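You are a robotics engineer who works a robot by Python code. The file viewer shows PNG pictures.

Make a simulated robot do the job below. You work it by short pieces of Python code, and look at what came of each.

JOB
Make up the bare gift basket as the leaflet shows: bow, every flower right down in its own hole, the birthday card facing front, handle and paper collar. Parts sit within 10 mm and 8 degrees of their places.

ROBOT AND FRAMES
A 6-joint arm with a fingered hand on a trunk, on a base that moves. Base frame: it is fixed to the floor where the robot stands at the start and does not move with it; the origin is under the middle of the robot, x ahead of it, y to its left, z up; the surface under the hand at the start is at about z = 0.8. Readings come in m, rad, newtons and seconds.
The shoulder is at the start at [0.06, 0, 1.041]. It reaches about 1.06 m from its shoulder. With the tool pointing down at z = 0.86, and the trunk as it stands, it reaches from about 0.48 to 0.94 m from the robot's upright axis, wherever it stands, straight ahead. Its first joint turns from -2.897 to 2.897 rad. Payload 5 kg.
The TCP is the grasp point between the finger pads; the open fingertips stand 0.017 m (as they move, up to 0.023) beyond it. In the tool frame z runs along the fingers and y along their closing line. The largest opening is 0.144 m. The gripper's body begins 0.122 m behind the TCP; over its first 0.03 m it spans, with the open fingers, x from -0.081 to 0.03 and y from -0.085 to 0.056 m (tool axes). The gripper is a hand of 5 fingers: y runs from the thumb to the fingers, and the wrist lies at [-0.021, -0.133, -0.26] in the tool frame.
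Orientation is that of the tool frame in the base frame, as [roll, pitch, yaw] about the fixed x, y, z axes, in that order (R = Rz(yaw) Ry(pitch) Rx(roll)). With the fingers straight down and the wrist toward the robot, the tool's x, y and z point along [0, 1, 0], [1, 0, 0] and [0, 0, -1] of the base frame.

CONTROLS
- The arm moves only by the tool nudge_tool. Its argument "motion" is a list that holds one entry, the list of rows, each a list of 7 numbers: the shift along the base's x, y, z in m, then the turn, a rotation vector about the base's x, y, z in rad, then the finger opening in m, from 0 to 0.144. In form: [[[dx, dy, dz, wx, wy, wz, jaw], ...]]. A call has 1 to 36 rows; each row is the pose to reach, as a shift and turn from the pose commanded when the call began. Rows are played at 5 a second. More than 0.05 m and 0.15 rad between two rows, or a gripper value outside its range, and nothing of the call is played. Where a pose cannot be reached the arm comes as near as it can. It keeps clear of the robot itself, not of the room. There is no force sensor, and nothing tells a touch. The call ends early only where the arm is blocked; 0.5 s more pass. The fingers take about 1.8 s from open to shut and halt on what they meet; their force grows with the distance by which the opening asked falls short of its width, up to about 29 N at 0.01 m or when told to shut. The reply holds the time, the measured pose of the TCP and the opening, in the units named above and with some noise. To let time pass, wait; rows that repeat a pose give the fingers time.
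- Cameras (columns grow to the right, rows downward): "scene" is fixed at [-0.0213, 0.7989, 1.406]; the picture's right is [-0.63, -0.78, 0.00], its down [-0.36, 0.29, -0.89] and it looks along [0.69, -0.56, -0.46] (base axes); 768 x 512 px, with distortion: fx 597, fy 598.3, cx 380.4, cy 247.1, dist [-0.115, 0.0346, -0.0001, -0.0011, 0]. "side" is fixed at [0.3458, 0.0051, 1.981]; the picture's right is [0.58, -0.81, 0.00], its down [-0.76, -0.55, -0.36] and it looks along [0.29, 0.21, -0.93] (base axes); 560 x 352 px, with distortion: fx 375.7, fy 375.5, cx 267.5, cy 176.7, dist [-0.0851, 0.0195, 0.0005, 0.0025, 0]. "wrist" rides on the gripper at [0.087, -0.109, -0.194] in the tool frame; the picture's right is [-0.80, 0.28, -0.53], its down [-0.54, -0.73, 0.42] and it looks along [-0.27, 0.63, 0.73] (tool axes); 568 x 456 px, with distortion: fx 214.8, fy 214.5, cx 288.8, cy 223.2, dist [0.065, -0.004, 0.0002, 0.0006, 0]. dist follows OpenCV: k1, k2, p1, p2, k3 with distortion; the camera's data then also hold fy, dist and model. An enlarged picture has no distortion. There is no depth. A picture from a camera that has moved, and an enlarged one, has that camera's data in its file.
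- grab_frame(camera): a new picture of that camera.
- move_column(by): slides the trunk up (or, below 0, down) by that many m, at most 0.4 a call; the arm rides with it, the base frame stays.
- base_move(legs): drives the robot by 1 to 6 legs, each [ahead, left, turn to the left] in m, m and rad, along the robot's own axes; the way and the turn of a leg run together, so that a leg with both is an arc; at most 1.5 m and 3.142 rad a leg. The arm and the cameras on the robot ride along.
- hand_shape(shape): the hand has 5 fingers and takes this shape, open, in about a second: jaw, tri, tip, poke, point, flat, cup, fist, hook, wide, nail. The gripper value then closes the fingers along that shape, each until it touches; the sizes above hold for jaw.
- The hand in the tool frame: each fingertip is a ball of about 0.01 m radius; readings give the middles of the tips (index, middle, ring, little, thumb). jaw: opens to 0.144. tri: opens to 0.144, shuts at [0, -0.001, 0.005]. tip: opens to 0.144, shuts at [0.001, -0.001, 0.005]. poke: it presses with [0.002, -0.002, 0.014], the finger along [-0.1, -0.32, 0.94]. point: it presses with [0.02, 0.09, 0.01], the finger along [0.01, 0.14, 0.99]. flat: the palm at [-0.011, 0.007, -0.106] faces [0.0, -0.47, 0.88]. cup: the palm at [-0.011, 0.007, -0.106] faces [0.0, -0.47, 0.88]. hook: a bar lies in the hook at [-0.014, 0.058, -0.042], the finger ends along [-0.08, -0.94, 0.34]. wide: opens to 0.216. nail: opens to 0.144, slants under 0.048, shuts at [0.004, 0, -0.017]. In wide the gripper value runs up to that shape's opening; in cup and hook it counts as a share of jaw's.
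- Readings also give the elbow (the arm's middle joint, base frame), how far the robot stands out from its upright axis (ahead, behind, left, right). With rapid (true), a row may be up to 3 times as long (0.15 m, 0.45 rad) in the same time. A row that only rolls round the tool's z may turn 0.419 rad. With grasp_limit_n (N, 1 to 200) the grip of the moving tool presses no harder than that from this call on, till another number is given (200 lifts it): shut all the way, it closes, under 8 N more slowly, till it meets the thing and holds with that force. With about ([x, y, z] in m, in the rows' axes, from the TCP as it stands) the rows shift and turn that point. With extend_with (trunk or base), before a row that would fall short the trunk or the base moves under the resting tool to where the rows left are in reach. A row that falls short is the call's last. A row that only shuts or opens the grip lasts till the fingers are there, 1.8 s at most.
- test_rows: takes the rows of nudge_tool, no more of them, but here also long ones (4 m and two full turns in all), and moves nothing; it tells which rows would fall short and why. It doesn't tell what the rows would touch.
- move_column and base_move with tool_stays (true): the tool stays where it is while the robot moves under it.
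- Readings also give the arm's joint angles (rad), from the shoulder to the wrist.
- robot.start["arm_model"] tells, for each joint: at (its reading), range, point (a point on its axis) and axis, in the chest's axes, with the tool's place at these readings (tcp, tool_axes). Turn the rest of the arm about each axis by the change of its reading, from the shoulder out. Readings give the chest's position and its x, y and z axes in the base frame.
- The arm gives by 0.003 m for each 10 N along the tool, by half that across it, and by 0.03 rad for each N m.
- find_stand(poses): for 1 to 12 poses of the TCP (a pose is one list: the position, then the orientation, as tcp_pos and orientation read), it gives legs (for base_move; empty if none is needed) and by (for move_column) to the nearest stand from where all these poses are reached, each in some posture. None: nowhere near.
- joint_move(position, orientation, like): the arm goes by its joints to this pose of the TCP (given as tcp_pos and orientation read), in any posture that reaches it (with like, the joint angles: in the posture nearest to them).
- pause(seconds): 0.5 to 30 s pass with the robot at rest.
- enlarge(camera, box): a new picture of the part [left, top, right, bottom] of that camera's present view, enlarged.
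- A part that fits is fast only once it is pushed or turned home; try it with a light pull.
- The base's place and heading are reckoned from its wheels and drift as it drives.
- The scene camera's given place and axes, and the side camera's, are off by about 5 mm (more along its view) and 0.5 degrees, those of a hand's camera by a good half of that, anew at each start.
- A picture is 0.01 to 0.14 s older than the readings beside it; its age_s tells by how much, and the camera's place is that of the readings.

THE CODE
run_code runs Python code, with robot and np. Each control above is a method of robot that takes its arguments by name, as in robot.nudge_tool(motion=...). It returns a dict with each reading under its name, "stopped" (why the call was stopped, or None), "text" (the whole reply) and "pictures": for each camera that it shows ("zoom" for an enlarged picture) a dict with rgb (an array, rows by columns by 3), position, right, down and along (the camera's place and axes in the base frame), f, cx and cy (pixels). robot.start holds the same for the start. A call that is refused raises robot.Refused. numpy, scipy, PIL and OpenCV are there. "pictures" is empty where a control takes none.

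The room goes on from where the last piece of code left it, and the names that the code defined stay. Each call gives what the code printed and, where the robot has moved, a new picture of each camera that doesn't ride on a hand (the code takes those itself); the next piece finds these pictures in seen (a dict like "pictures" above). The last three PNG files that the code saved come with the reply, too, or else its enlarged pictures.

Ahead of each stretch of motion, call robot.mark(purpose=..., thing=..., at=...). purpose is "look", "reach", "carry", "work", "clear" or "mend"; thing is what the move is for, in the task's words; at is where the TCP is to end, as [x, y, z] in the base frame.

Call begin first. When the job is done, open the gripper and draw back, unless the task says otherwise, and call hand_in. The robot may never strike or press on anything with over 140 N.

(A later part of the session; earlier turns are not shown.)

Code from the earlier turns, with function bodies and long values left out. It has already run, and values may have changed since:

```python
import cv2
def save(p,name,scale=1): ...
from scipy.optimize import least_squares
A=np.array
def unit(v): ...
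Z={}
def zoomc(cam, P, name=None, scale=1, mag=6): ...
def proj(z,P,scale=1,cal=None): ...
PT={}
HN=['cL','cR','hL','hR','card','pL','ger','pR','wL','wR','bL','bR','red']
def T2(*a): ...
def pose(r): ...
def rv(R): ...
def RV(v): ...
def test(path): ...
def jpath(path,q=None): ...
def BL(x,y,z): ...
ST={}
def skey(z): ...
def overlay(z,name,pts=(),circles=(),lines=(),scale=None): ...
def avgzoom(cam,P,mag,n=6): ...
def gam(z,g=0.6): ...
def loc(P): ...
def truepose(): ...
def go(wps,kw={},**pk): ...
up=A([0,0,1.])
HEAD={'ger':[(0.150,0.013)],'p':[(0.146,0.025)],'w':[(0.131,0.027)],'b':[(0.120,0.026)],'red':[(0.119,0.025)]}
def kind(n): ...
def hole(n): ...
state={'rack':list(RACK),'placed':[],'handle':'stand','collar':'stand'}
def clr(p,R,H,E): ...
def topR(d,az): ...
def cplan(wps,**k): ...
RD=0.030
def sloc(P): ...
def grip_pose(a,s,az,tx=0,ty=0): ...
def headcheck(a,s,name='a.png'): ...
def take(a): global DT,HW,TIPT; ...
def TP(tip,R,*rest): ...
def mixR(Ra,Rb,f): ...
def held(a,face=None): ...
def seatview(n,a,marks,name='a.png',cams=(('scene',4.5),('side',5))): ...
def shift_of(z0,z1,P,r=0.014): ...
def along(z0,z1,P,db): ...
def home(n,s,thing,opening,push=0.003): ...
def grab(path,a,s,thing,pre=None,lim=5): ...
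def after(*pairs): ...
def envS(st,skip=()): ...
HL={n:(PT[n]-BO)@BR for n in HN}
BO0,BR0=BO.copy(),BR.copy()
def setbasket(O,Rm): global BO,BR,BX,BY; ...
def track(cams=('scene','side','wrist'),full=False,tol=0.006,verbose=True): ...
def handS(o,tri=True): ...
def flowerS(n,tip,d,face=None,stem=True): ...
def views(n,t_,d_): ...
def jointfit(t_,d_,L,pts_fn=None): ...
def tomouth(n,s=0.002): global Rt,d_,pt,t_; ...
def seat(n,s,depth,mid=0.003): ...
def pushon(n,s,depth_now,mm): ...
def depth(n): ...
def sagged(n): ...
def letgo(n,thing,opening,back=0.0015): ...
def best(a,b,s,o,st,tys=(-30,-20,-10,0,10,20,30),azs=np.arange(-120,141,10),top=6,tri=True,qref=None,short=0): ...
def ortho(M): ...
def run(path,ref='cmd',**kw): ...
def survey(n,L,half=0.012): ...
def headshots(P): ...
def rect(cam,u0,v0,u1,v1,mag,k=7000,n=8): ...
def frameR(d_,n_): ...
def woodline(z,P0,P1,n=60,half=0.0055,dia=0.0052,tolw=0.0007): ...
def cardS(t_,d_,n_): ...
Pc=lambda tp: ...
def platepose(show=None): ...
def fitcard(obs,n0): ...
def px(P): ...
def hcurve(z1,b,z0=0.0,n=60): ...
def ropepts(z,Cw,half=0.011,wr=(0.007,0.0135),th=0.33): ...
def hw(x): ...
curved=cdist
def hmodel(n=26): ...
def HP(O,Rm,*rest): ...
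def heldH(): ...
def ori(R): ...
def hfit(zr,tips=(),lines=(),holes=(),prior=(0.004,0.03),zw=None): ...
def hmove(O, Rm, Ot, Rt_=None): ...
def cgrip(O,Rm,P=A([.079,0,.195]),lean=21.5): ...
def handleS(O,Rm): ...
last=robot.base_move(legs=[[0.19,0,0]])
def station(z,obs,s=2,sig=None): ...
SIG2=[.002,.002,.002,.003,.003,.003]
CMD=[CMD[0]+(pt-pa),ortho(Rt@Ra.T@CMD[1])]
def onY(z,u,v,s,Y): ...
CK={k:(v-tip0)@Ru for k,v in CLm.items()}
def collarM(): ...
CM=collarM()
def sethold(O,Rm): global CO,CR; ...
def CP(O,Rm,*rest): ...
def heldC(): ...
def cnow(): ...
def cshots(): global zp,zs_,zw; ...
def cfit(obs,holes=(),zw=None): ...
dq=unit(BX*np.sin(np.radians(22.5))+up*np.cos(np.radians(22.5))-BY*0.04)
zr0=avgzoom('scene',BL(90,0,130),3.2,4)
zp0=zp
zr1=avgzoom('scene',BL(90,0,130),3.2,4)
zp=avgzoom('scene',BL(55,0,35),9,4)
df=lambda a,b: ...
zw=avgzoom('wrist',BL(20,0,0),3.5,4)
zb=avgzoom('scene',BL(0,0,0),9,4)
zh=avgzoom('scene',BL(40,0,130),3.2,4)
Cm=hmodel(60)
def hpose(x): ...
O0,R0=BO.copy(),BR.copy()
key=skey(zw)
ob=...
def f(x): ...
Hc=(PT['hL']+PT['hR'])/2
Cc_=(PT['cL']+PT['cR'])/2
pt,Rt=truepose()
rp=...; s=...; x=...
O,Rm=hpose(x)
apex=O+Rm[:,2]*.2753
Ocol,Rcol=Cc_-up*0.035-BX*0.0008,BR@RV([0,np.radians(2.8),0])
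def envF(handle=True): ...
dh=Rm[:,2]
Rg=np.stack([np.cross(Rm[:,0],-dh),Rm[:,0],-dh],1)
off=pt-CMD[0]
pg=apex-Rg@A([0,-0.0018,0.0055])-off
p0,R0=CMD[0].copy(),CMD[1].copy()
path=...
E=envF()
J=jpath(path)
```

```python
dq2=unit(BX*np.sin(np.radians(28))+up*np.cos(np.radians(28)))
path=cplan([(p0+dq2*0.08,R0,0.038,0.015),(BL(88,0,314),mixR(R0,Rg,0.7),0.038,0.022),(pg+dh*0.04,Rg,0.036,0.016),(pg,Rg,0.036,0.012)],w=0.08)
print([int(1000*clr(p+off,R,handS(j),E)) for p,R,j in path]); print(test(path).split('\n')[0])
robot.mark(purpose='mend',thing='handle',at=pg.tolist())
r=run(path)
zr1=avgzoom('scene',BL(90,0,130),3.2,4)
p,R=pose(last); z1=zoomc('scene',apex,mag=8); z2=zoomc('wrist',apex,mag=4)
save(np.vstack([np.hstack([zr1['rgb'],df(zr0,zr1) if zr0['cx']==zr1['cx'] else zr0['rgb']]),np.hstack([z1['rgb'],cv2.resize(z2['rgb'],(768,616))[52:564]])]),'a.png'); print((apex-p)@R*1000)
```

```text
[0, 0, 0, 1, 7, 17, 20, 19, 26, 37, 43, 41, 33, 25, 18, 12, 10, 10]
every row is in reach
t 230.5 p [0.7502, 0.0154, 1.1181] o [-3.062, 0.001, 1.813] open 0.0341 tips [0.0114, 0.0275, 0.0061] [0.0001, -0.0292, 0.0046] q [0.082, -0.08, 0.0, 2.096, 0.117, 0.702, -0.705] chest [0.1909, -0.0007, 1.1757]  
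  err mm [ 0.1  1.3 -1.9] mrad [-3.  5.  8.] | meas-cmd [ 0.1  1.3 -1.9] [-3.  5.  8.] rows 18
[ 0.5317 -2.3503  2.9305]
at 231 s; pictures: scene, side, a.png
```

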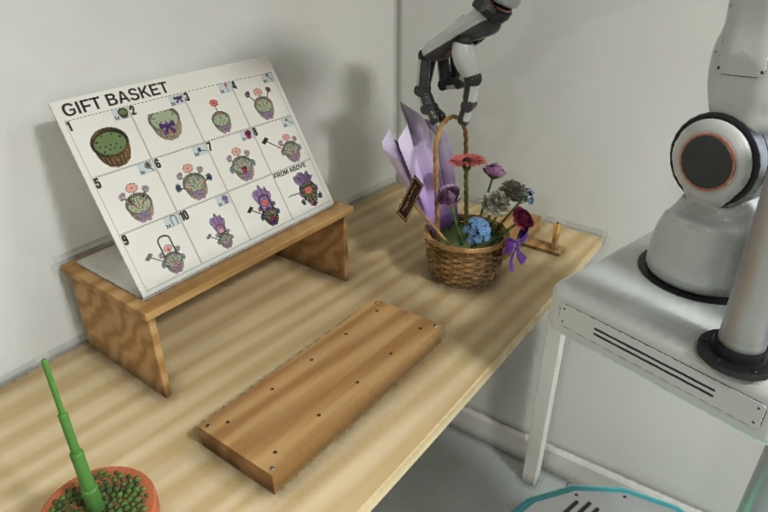

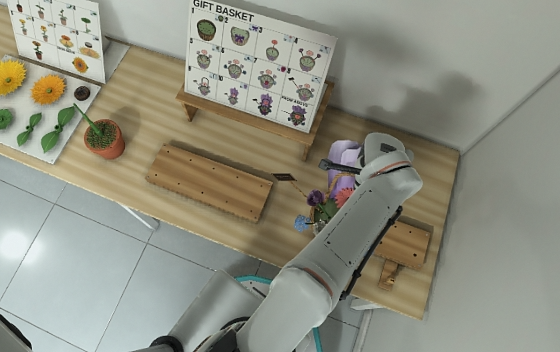

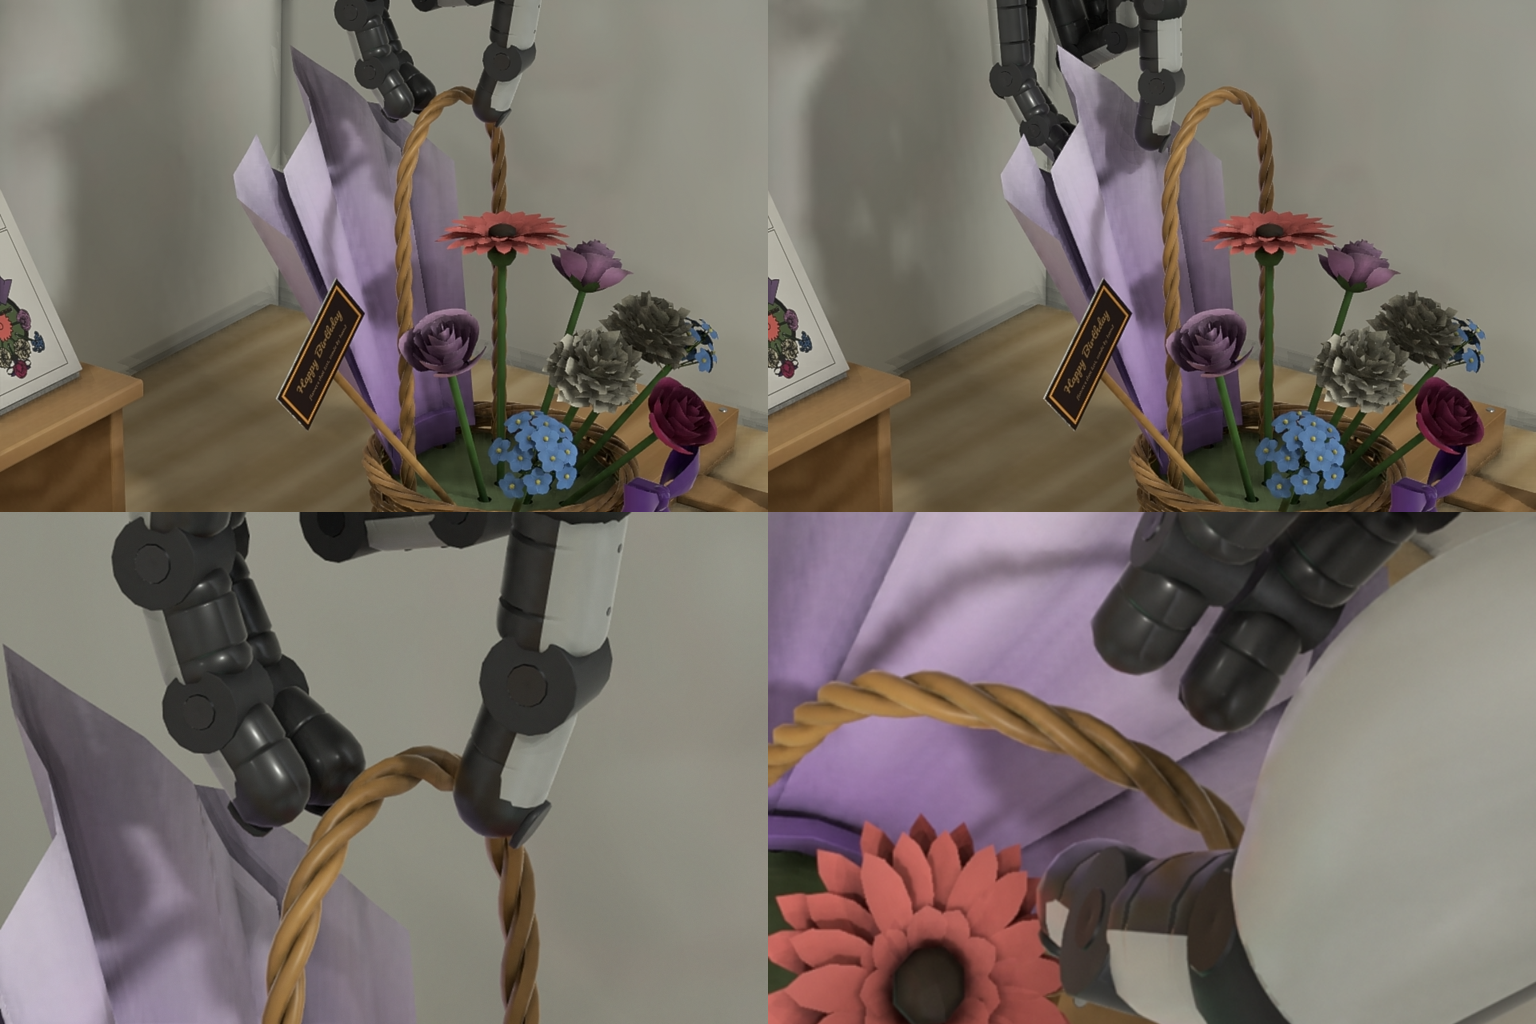

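```python
run([(CMD[0],CMD[1],0.0)]*3,grasp_limit_n=6); print(last['fingertips'])
def hmeasure():
    global zh
    zh=avgzoom('scene',BL(40,0,130),3.2,4); x=A([-.001,0,0,0.035,0]); 
    for it in range(3):
        O,Rm=hpose(x); rp=ropepts(zh,O+Cm@Rm.T,half=0.016 if it==0 else 0.011)
        s=least_squares(lambda x:np.r_[curved(zh,hpose(x)[0]+Cm@hpose(x)[1].T,rp[:,:2]),(x[0]+.0173*x[3])/.001,x[1]/.001,x[2]/.002,x[4]/.02],x,loss='soft_l1',x_scale=.001); x=s.x
    O,Rm=hpose(x); print('handle',len(rp),(x[:2]*1000).round(1),np.degrees(x[2:]).round(2),'apex',loc(O+Rm[:,2]*.2753)); return O,Rm
O,Rm=hmeasure()
if last['opening']<0.012:
    apex=O+Rm[:,2]*.2753; tgt=Hc-BX*0.0007+up*0.2404; dR=BR@Rm.T
    path=cplan([(tgt+dR@(CMD[0]-apex),dR@CMD[1],0,0.004)],ease=1.5); r=run(path); print(last['fingertips'])
    O,Rm=hmeasure(); overlay(gam(zh,.85),'a.png',pts=(Hc-up*.0346+Cm@BR.T)[::4])
```

```text
t 232.4 p [0.7502, 0.0153, 1.1183] o [-3.062, 0.001, 1.813] open 0.0023 tips [0.0117, 0.0105, 0.006] [-0.0001, -0.0157, 0.0053] q [0.082, -0.08, 0.0, 2.096, 0.117, 0.702, -0.705] chest [0.1909, -0.0007, 1.1757]  
  err mm [ 0.1  1.2 -1.7] mrad [-3.  5.  8.] | meas-cmd [ 0.1  1.2 -1.7] [-3.  5.  8.] rows 3
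[[0.0117, 0.0105, 0.006], [-0.0116, 0.0089, 0.0059], [-0.0344, -0.0095, -0.084], [-0.0509, -0.0113, -0.0928], [-0.0001, -0.0157, 0.0053]]
handle 84 [-2.2  1.5] [-0.06  4.17 -0.12] apex [ 50.2   1.7 240. ]
t 234.0 p [0.7319, 0.0092, 1.1209] o [-3.137, 0.0, 1.815] open 0.0024 tips [0.0124, 0.0106, 0.0056] [0.001, -0.016, 0.0047] q [0.12, -0.171, 0.0, 2.206, 0.265, 0.623, -0.824] chest [0.1906, -0.0007, 1.1757]  
  err mm [0.1 1.  0.2] mrad [-2.  3.  8.] | meas-cmd [0.1 1.  0.2] [-2.  3.  8.] rows 7
[[0.0124, 0.0106, 0.0056], [-0.0116, 0.0089, 0.0059], [-0.0344, -0.0056, -0.0941], [-0.0522, -0.0077, -0.0998], [0.001, -0.016, 0.0047]]
handle 89 [-0.7  0.3] [-0.02  0.31 -1.09] apex [ 33.1   0.3 240.7]
at 234 s; pictures: scene, side, a.png
```

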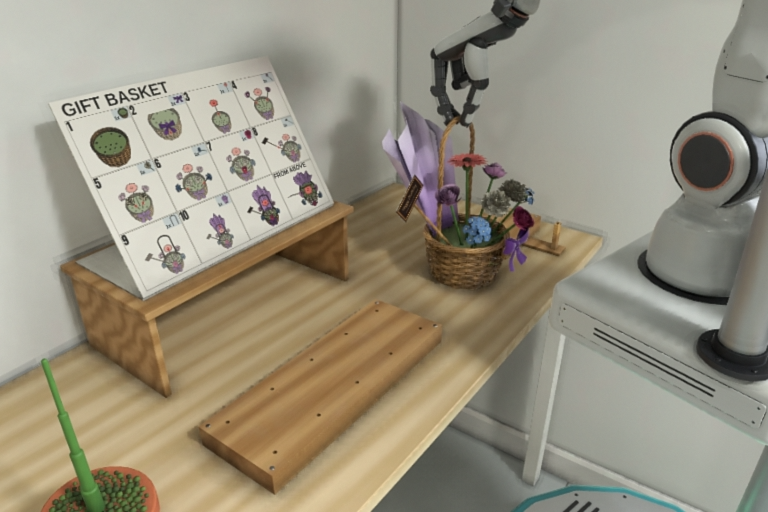

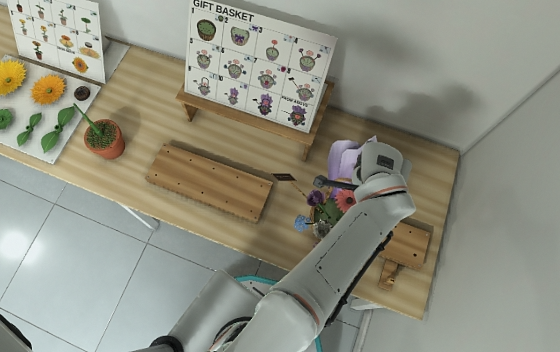

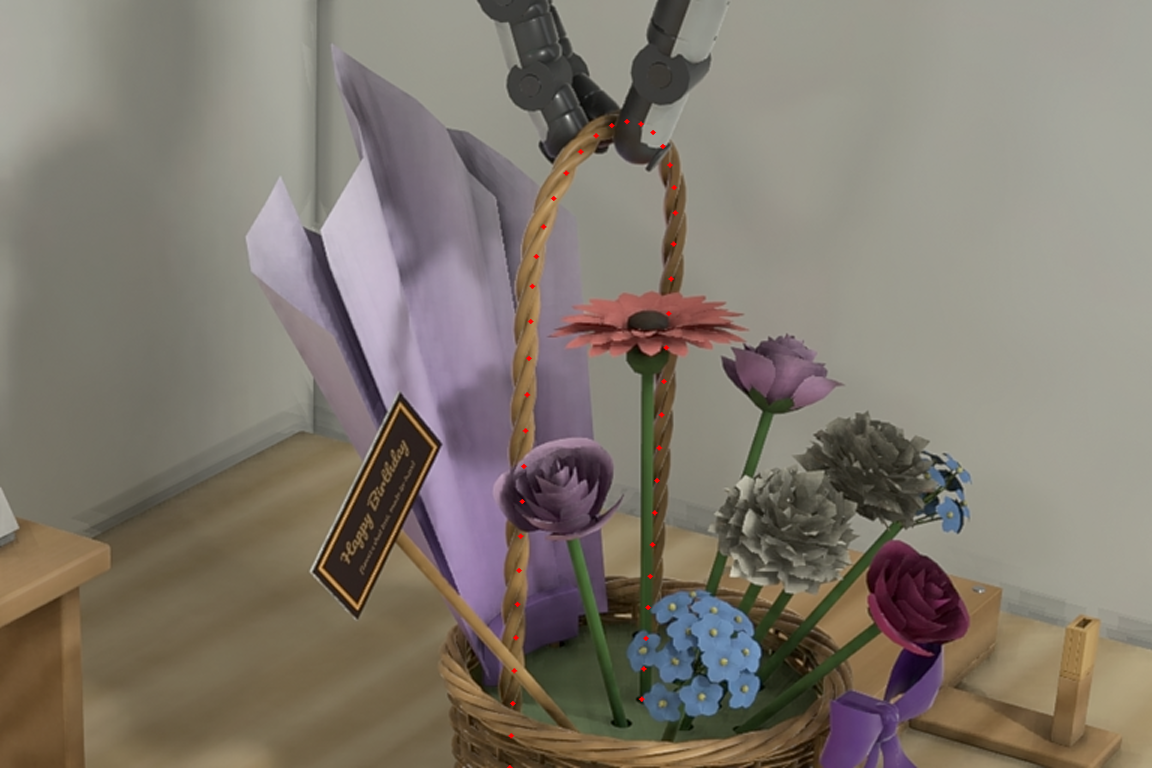

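```python
go([(CMD[0]-up*0.0025-BX*0.001,None,0,0.002)],ease=0.8); O,Rm=hmeasure()
robot.mark(purpose='clear',thing='handle',at=(CMD[0]+up*0.06).tolist())
run([(CMD[0],CMD[1],0.036)]); O,Rm=hmeasure(); overlay(gam(zh,.85),'a.png',pts=(Hc-up*.0346+Cm@BR.T)[::4])
```

```text
t 234.7 p [0.7328, 0.0094, 1.1202] o [-3.137, 0.0, 1.815] open 0.0023 tips [0.0115, 0.0118, 0.0059] [0.001, -0.016, 0.0047] q [0.12, -0.171, 0.0, 2.21, 0.267, 0.621, -0.824] chest [0.1905, -0.0006, 1.1758]  
  err mm [2.  1.5 2. ] mrad [-2.  3.  8.] | meas-cmd [2.  1.5 2. ] [-2.  3.  8.] rows 2
handle 90 [-1.   1.3] [-0.07  0.05 -1.09] apex [ 31.6   1.5 240.7]
t 236.6 p [0.7322, 0.0104, 1.1182] o [-3.135, -0.002, 1.812] open 0.0331 tips [0.0123, 0.0273, 0.0054] [0.0002, -0.0296, 0.0046] q [0.12, -0.173, 0.0, 2.213, 0.269, 0.62, -0.826] chest [0.1907, -0.0007, 1.1757]  
  err mm [1.4 2.5 0. ] mrad [-1.  6.  5.] | meas-cmd [1.4 2.5 0. ] [-1.  6.  5.] rows 1
handle 95 [-1.1  0.9] [-0.04  0.11 -1.  ] apex [ 31.7   1.  240.7]
at 237 s; pictures: scene, side, a.png
```

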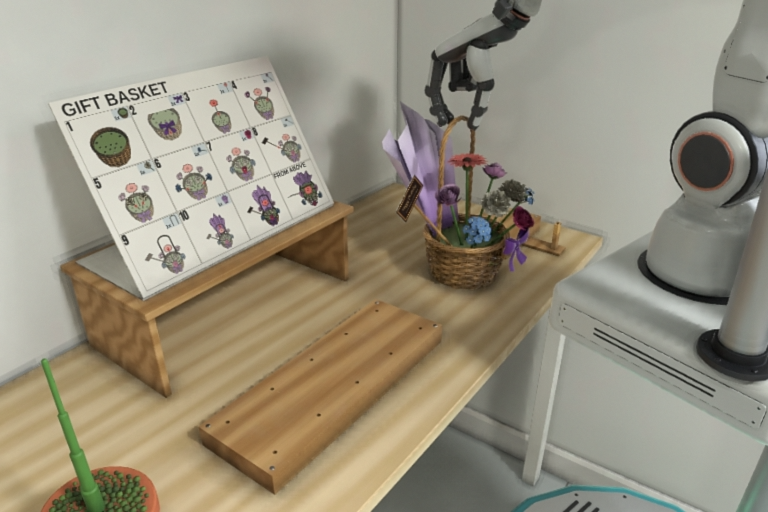

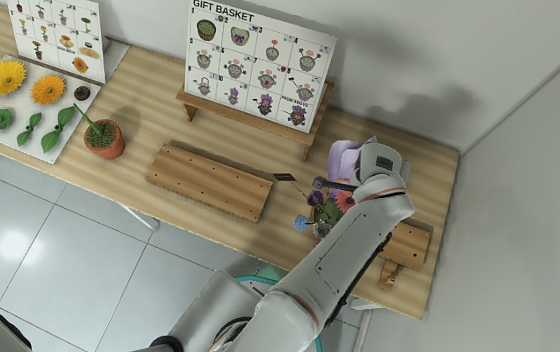

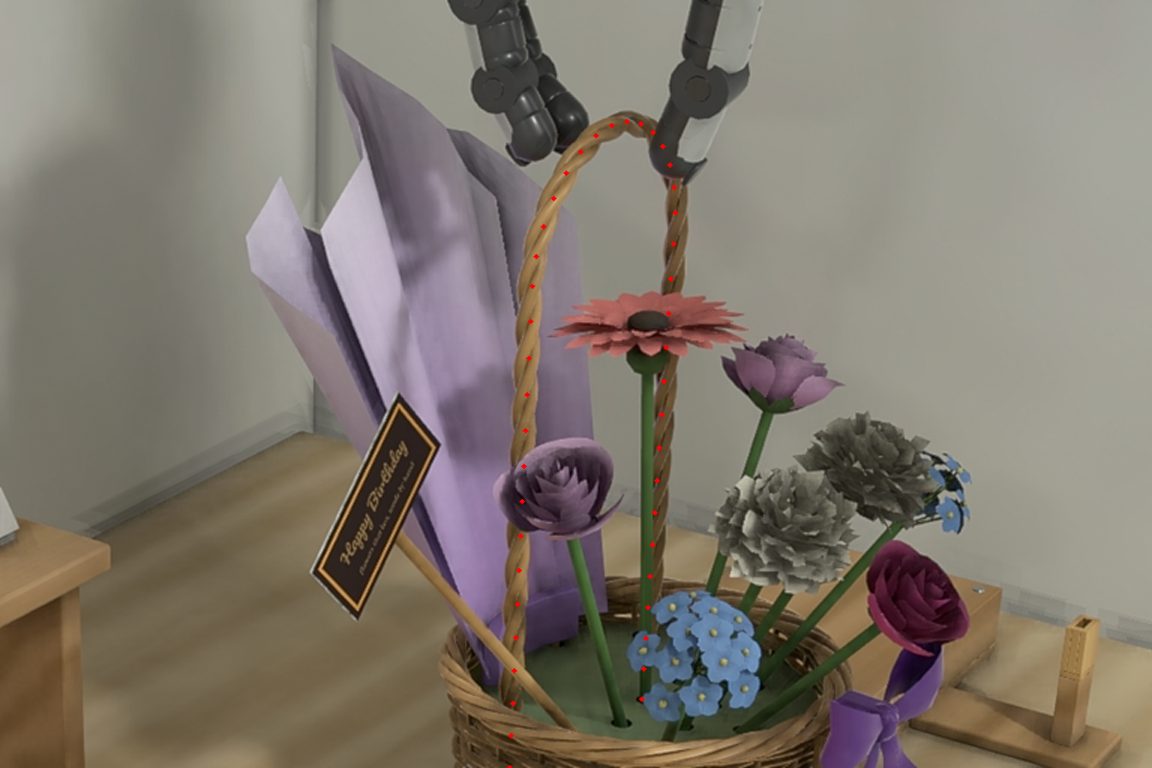

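```python
hc,dc=hole('card'); n_t=unit(unit(BX-(BX@dc)*dc)+topR(dc,np.arctan2(BX[1],BX[0]))[:,1]); Cn=cardS(hc-dc*0.047,dc,n_t); ctr=np.mean(list(Cn.values()),0)
for cam,mag,nm in [('scene',9,'a.png'),('side',9,'b.png')]:
    z=avgzoom(cam,ctr,mag,5); Z['cc_'+cam]=z; overlay(gam(z,.8),nm,pts=list(Cn.values()))
```

```text
at 237 s; pictures: a.png, b.png
```

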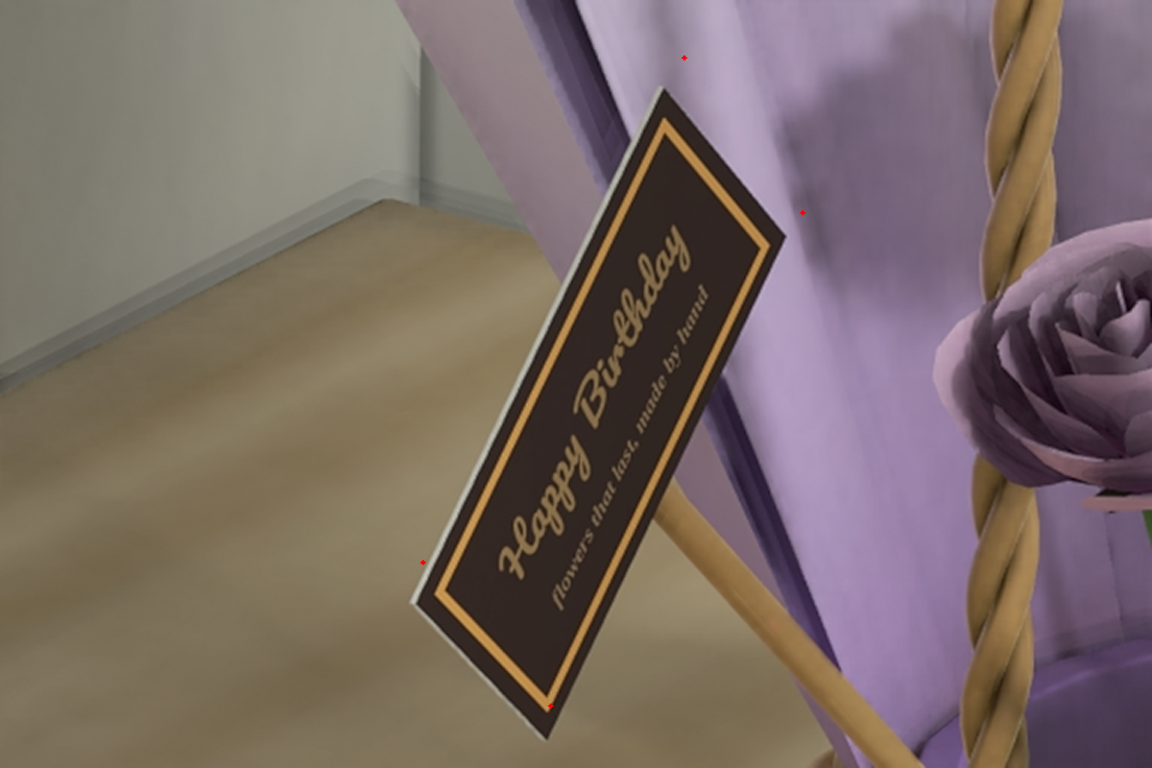

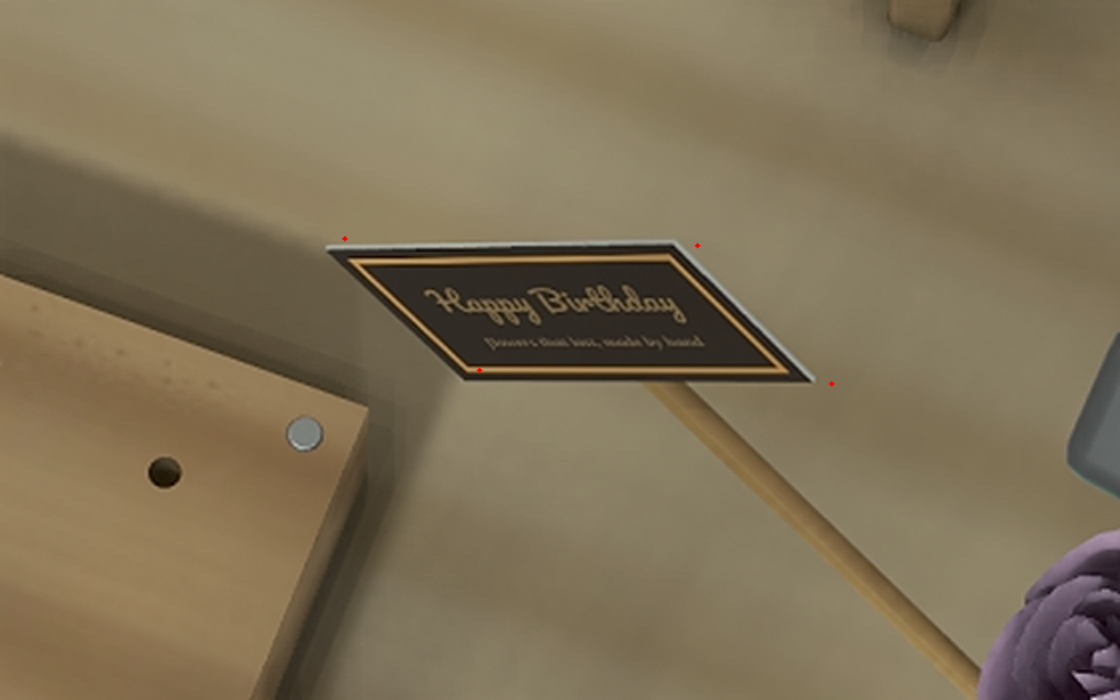

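```python
def cardpose(pk):
    C={k:T2((Z['cc_scene'],*a,1.5),(Z['cc_side'],*b,2)) for k,(a,b) in pk.items()}; print({k:v[1] for k,v in C.items()}); C={k:v[0] for k,v in C.items()}
    w=unit(C['TL']-C['TR']+C['BL']-C['BR']); hgt=unit(C['TL']+C['TR']-C['BL']-C['BR']); nrm=unit(np.cross(w,hgt)); c=np.mean(list(C.values()),0)
    d_=unit(c+nrm*0.0034-(hc-dc*0.023)); n2=unit(np.cross(w,d_))
    for nm,nt in [('closest',unit(BX-(BX@dc)*dc)),('minrot',topR(dc,np.arctan2(BX[1],BX[0]))[:,1]),('vertical',unit(np.cross(dc,up)))]:
        Ft=frameR(dc,nt); e=np.degrees(rv(frameR(d_,n2)@Ft.T))@Ft; print(nm,'error (n,w,d) deg',e.round(1),'total %.1f'%np.linalg.norm(e))
    print('centre off (n,w,d) mm',((c-ctr)@frameR(dc,n_t)*1000).round(1)); return c,d_,n2
cc,dcard,ncard=cardpose({'TL':((415,603),(327,251)),'TR':((665,88),(675,246)),'BR':((786,236),(810,382)),'BL':((549,740),(464,380))})
```

```text
{'TL': 0.6, 'TR': 0.5, 'BR': 0.4, 'BL': 0.1}
closest error (n,w,d) deg [-1.1 -0.1  1.6] total 1.9
minrot error (n,w,d) deg [-1.1 -0.1  0.2] total 1.1
vertical error (n,w,d) deg [-1.1 -0.2  5.8] total 5.9
centre off (n,w,d) mm [-0.4  4.3 -0.7]
at 237 s; pictures: none, as the robot has not moved
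```

```python
p0,R0=CMD[0].copy(),CMD[1].copy(); pe=A([0.66,0.30,1.26]); Re=RV(up*0.25)@R0
path=cplan([(p0+up*0.055,R0,0.038,0.016),(p0+A([-0.02,0.06,0.11]),mixR(R0,Re,0.2),0.06,0.03),(pe,Re,0.11)])
E=envF(); print([int(1000*clr(p+off,R,handS(j),E)) for p,R,j in path]); J=jpath(path); print(J[:,-1].max(),np.abs(J[:,5]).min(),J[-1].round(2)); tt=test(path); print(tt.split('\n')[0])
if 'every row' in tt:
    robot.mark(purpose='clear',thing='gift basket',at=pe.tolist()); r=run(path)
    z=avgzoom('scene',BL(30,20,90),2.6,4); Z['fin_s']=z; overlay(gam(z,.85),'a.png',scale=1.8)
    z=avgzoom('side',BL(30,30,100),2.6,4); Z['fin_t']=z; overlay(gam(z,.85),'b.png',scale=2.4)
    z=avgzoom('wrist',BL(20,20,80),2.2,4); Z['fin_w']=z; overlay(gam(z,.85),'c.png',scale=2)
```

```text
[11, 14, 23, 36, 53, 73, 96, 117, 101, 75, 59, 55, 52, 49, 49]
1.561623836381081e-05 0.6189105519764038 [-0.63 -0.22  0.    1.91 -0.37  0.95 -0.06  0.  ]
every row is in reach
t 240.9 p [0.6612, 0.3027, 1.2608] o [-3.13, -0.001, 2.065] open 0.1101 tips [0.0132, 0.065, 0.0066] [0.0, -0.0667, 0.0039] q [-0.621, -0.208, 0.0, 1.892, -0.361, 0.967, -0.082] chest [0.1892, 0.001, 1.1746]  
  err mm [1.2 2.7 0.8] mrad [-5.  9.  8.] | meas-cmd [1.2 2.7 0.8] [-5.  9.  8.] rows 15
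at 241 s; pictures: scene, side, a.png, b.png, c.png
```

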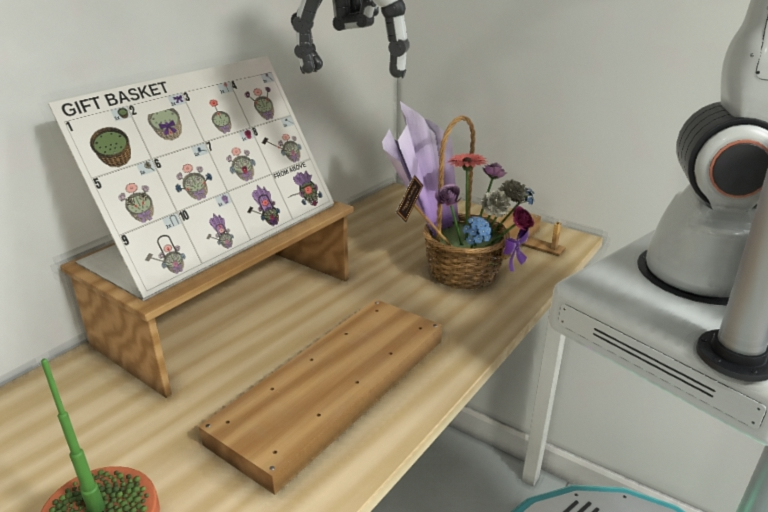

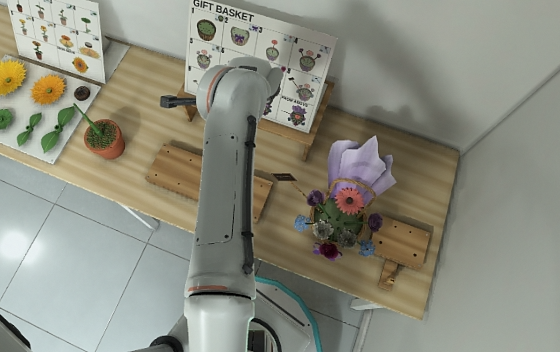

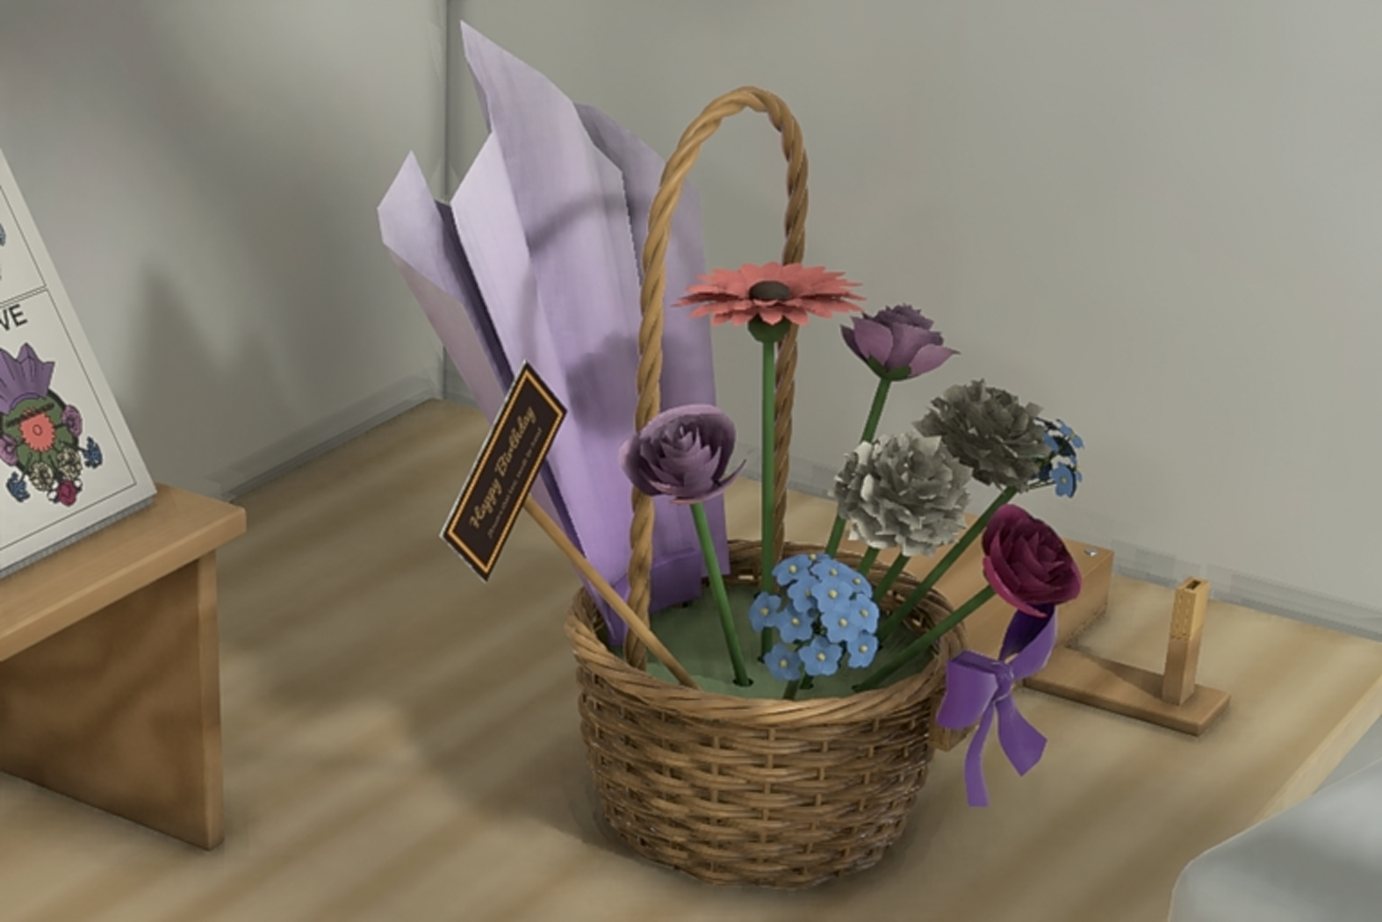

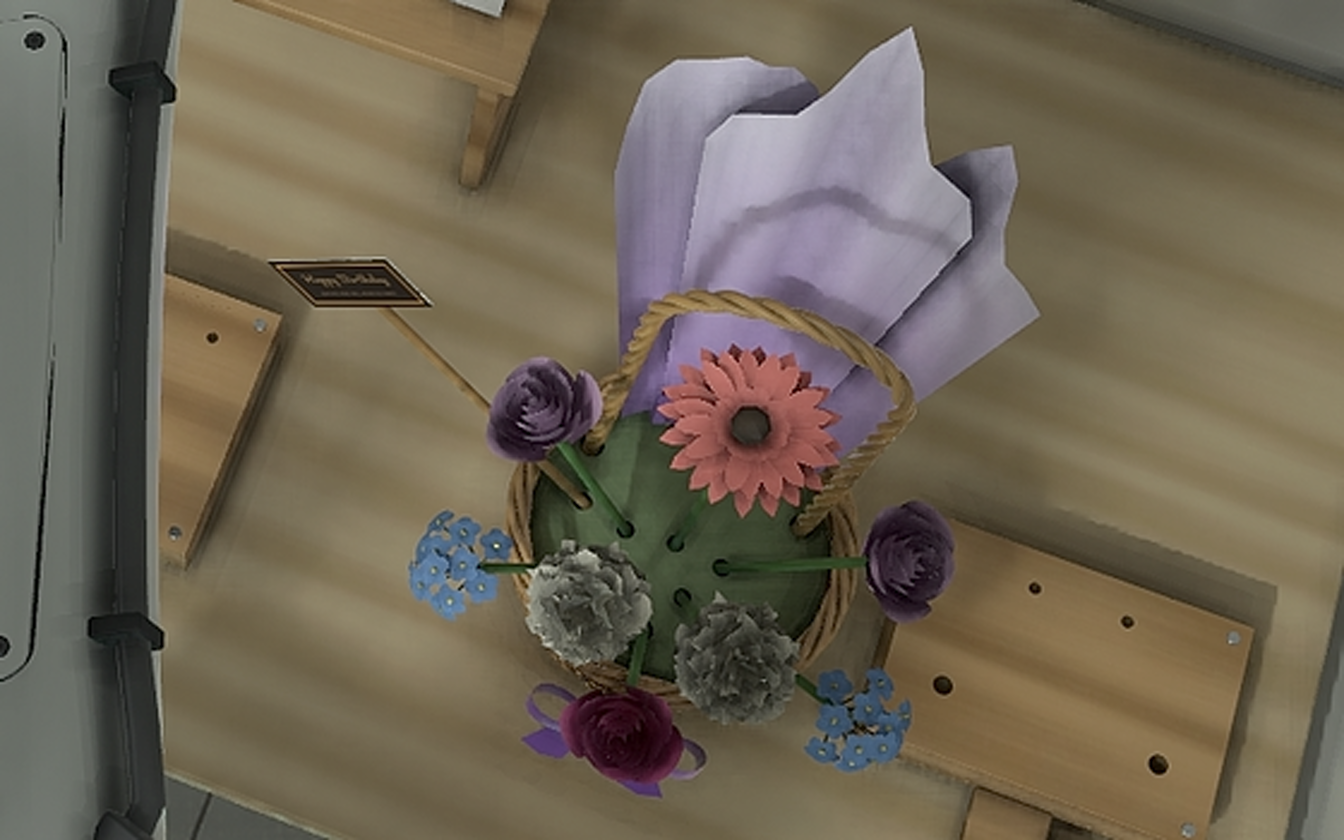

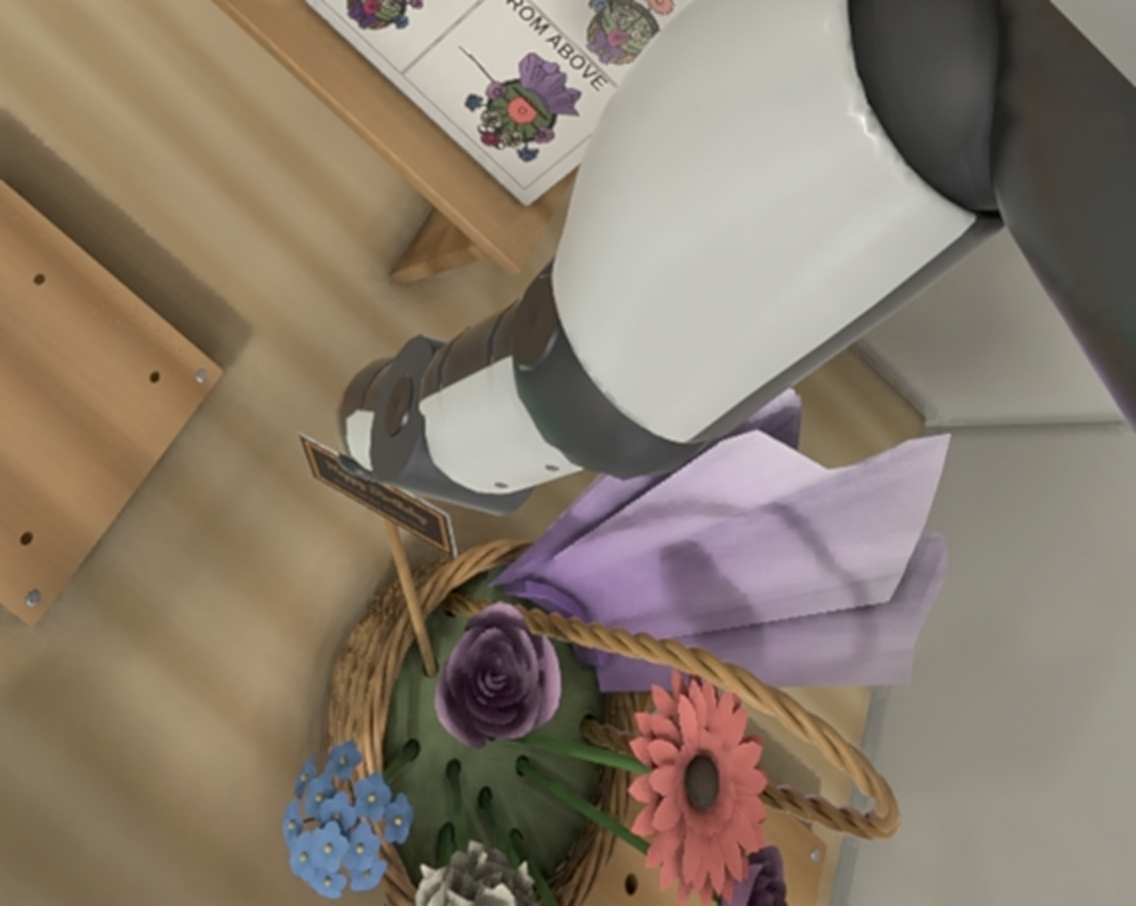

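```python
fs,ft=Z['fin_s'],Z['fin_t']
for n,a,b in [('ger',(769,290),(750,426)),('pL',(682,452),(542,409)),('pR',(898,341),(910,561)),('wL',(903,491),(588,602)),('wR',(987,433),(735,657)),('bL',(816,613),(457,563)),('bR',(1037,456),(858,720)),('red',(1032,559),(622,735))]:
    P,e=T2((fs,*a,1.8),(ft,*b,2.4)); h,db=hole(n); s=(P-h)@db; exp=RD+(HEAD[kind(n)][0][0] if n!='ger' else .172)-depth(n)
    print('%-3s along %.1f expected %.1f  off axis %.1f  (ray gap %.1f)'%(n,s*1000,exp*1000,np.linalg.norm(P-h-s*db)*1000,e))
Oc0,Rc0=Cc_-up*0.035,BR
ob=[(fs,'apex',462,20,1.8),(fs,'A',378,209,1.8),(fs,'B',383,245,1.8),(fs,'botR',730,575,1.8),(ft,'apex',911,27,2.4),(ft,'tipR',1040,314,2.4),(ft,'A',675,60,2.4),(ft,'notchL',798,115,2.4),(ft,'notchR',933,166,2.4),(ft,'botL',621,418,2.4)]
s=least_squares(lambda x:np.ravel([(proj(z,Oc0+BR@x[:3]+BR@RV(x[3:])@CK[k],sc_)-[u,v])/sc_ for z,k,u,v,sc_ in ob]),np.zeros(6),loss='soft_l1',x_scale=.001)
print('collar pins off mm',(s.x[:3]*1000).round(1),'tilt deg',np.degrees(s.x[3:]).round(1),'rms px %.2f'%np.sqrt(np.mean(s.fun**2)))
O,Rm=hmeasure()
print('basket from start mm',((BO-BO0)@BR0*1000).round(1),'deg',np.degrees(rv(BR@BR0.T)).round(1))
z=avgzoom('scene',BL(-95,0,0),9,4); overlay(gam(z,.75),'a.png',scale=1.3)
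z=avgzoom('side',BL(-70,0,50),5,4); overlay(gam(z,.75),'b.png',scale=2)
```

```text
ger along 165.5 expected 167.5  off axis 4.5  (ray gap 1.3)
pL  along 138.6 expected 138.3  off axis 4.6  (ray gap 0.9)
pR  along 136.7 expected 138.2  off axis 8.1  (ray gap 0.7)
wL  along 123.1 expected 125.2  off axis 5.3  (ray gap 0.3)
wR  along 125.8 expected 125.1  off axis 6.4  (ray gap 2.5)
bL  along 106.2 expected 107.8  off axis 2.7  (ray gap 0.3)
bR  along 107.8 expected 107.8  off axis 0.4  (ray gap 1.1)
red along 105.4 expected 103.8  off axis 4.3  (ray gap 1.6)
collar pins off mm [-1.7  0.2 -0.5] tilt deg [-0.   3.1 -0.2] rms px 0.82
handle 106 [-1.   0.9] [-0.06  0.04 -0.98] apex [ 31.5   1.1 240.7]
basket from start mm [0.7 2.7 0. ] deg [ 0.   0.1 -2.5]
at 241 s; pictures: a.png, b.png
```

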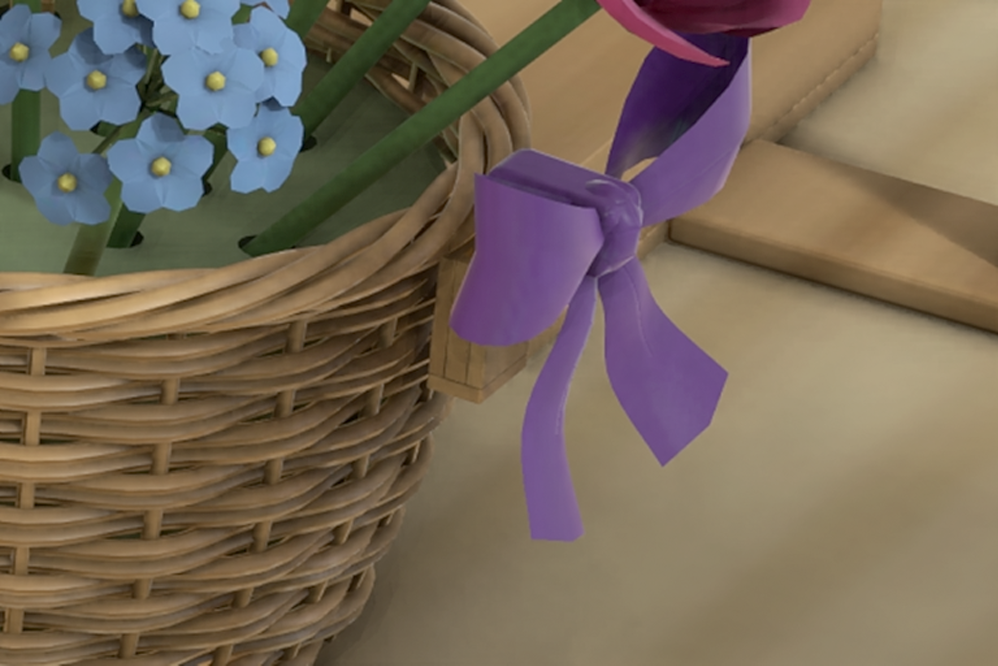

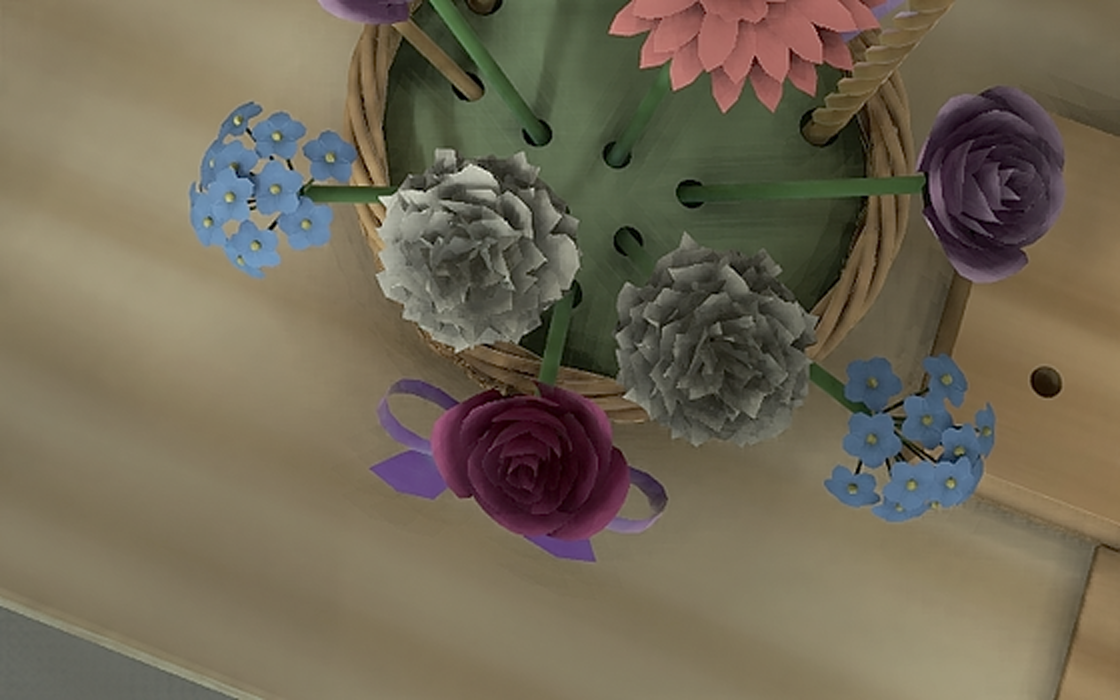

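Request:
hand_in()

```text
Handed in.
```

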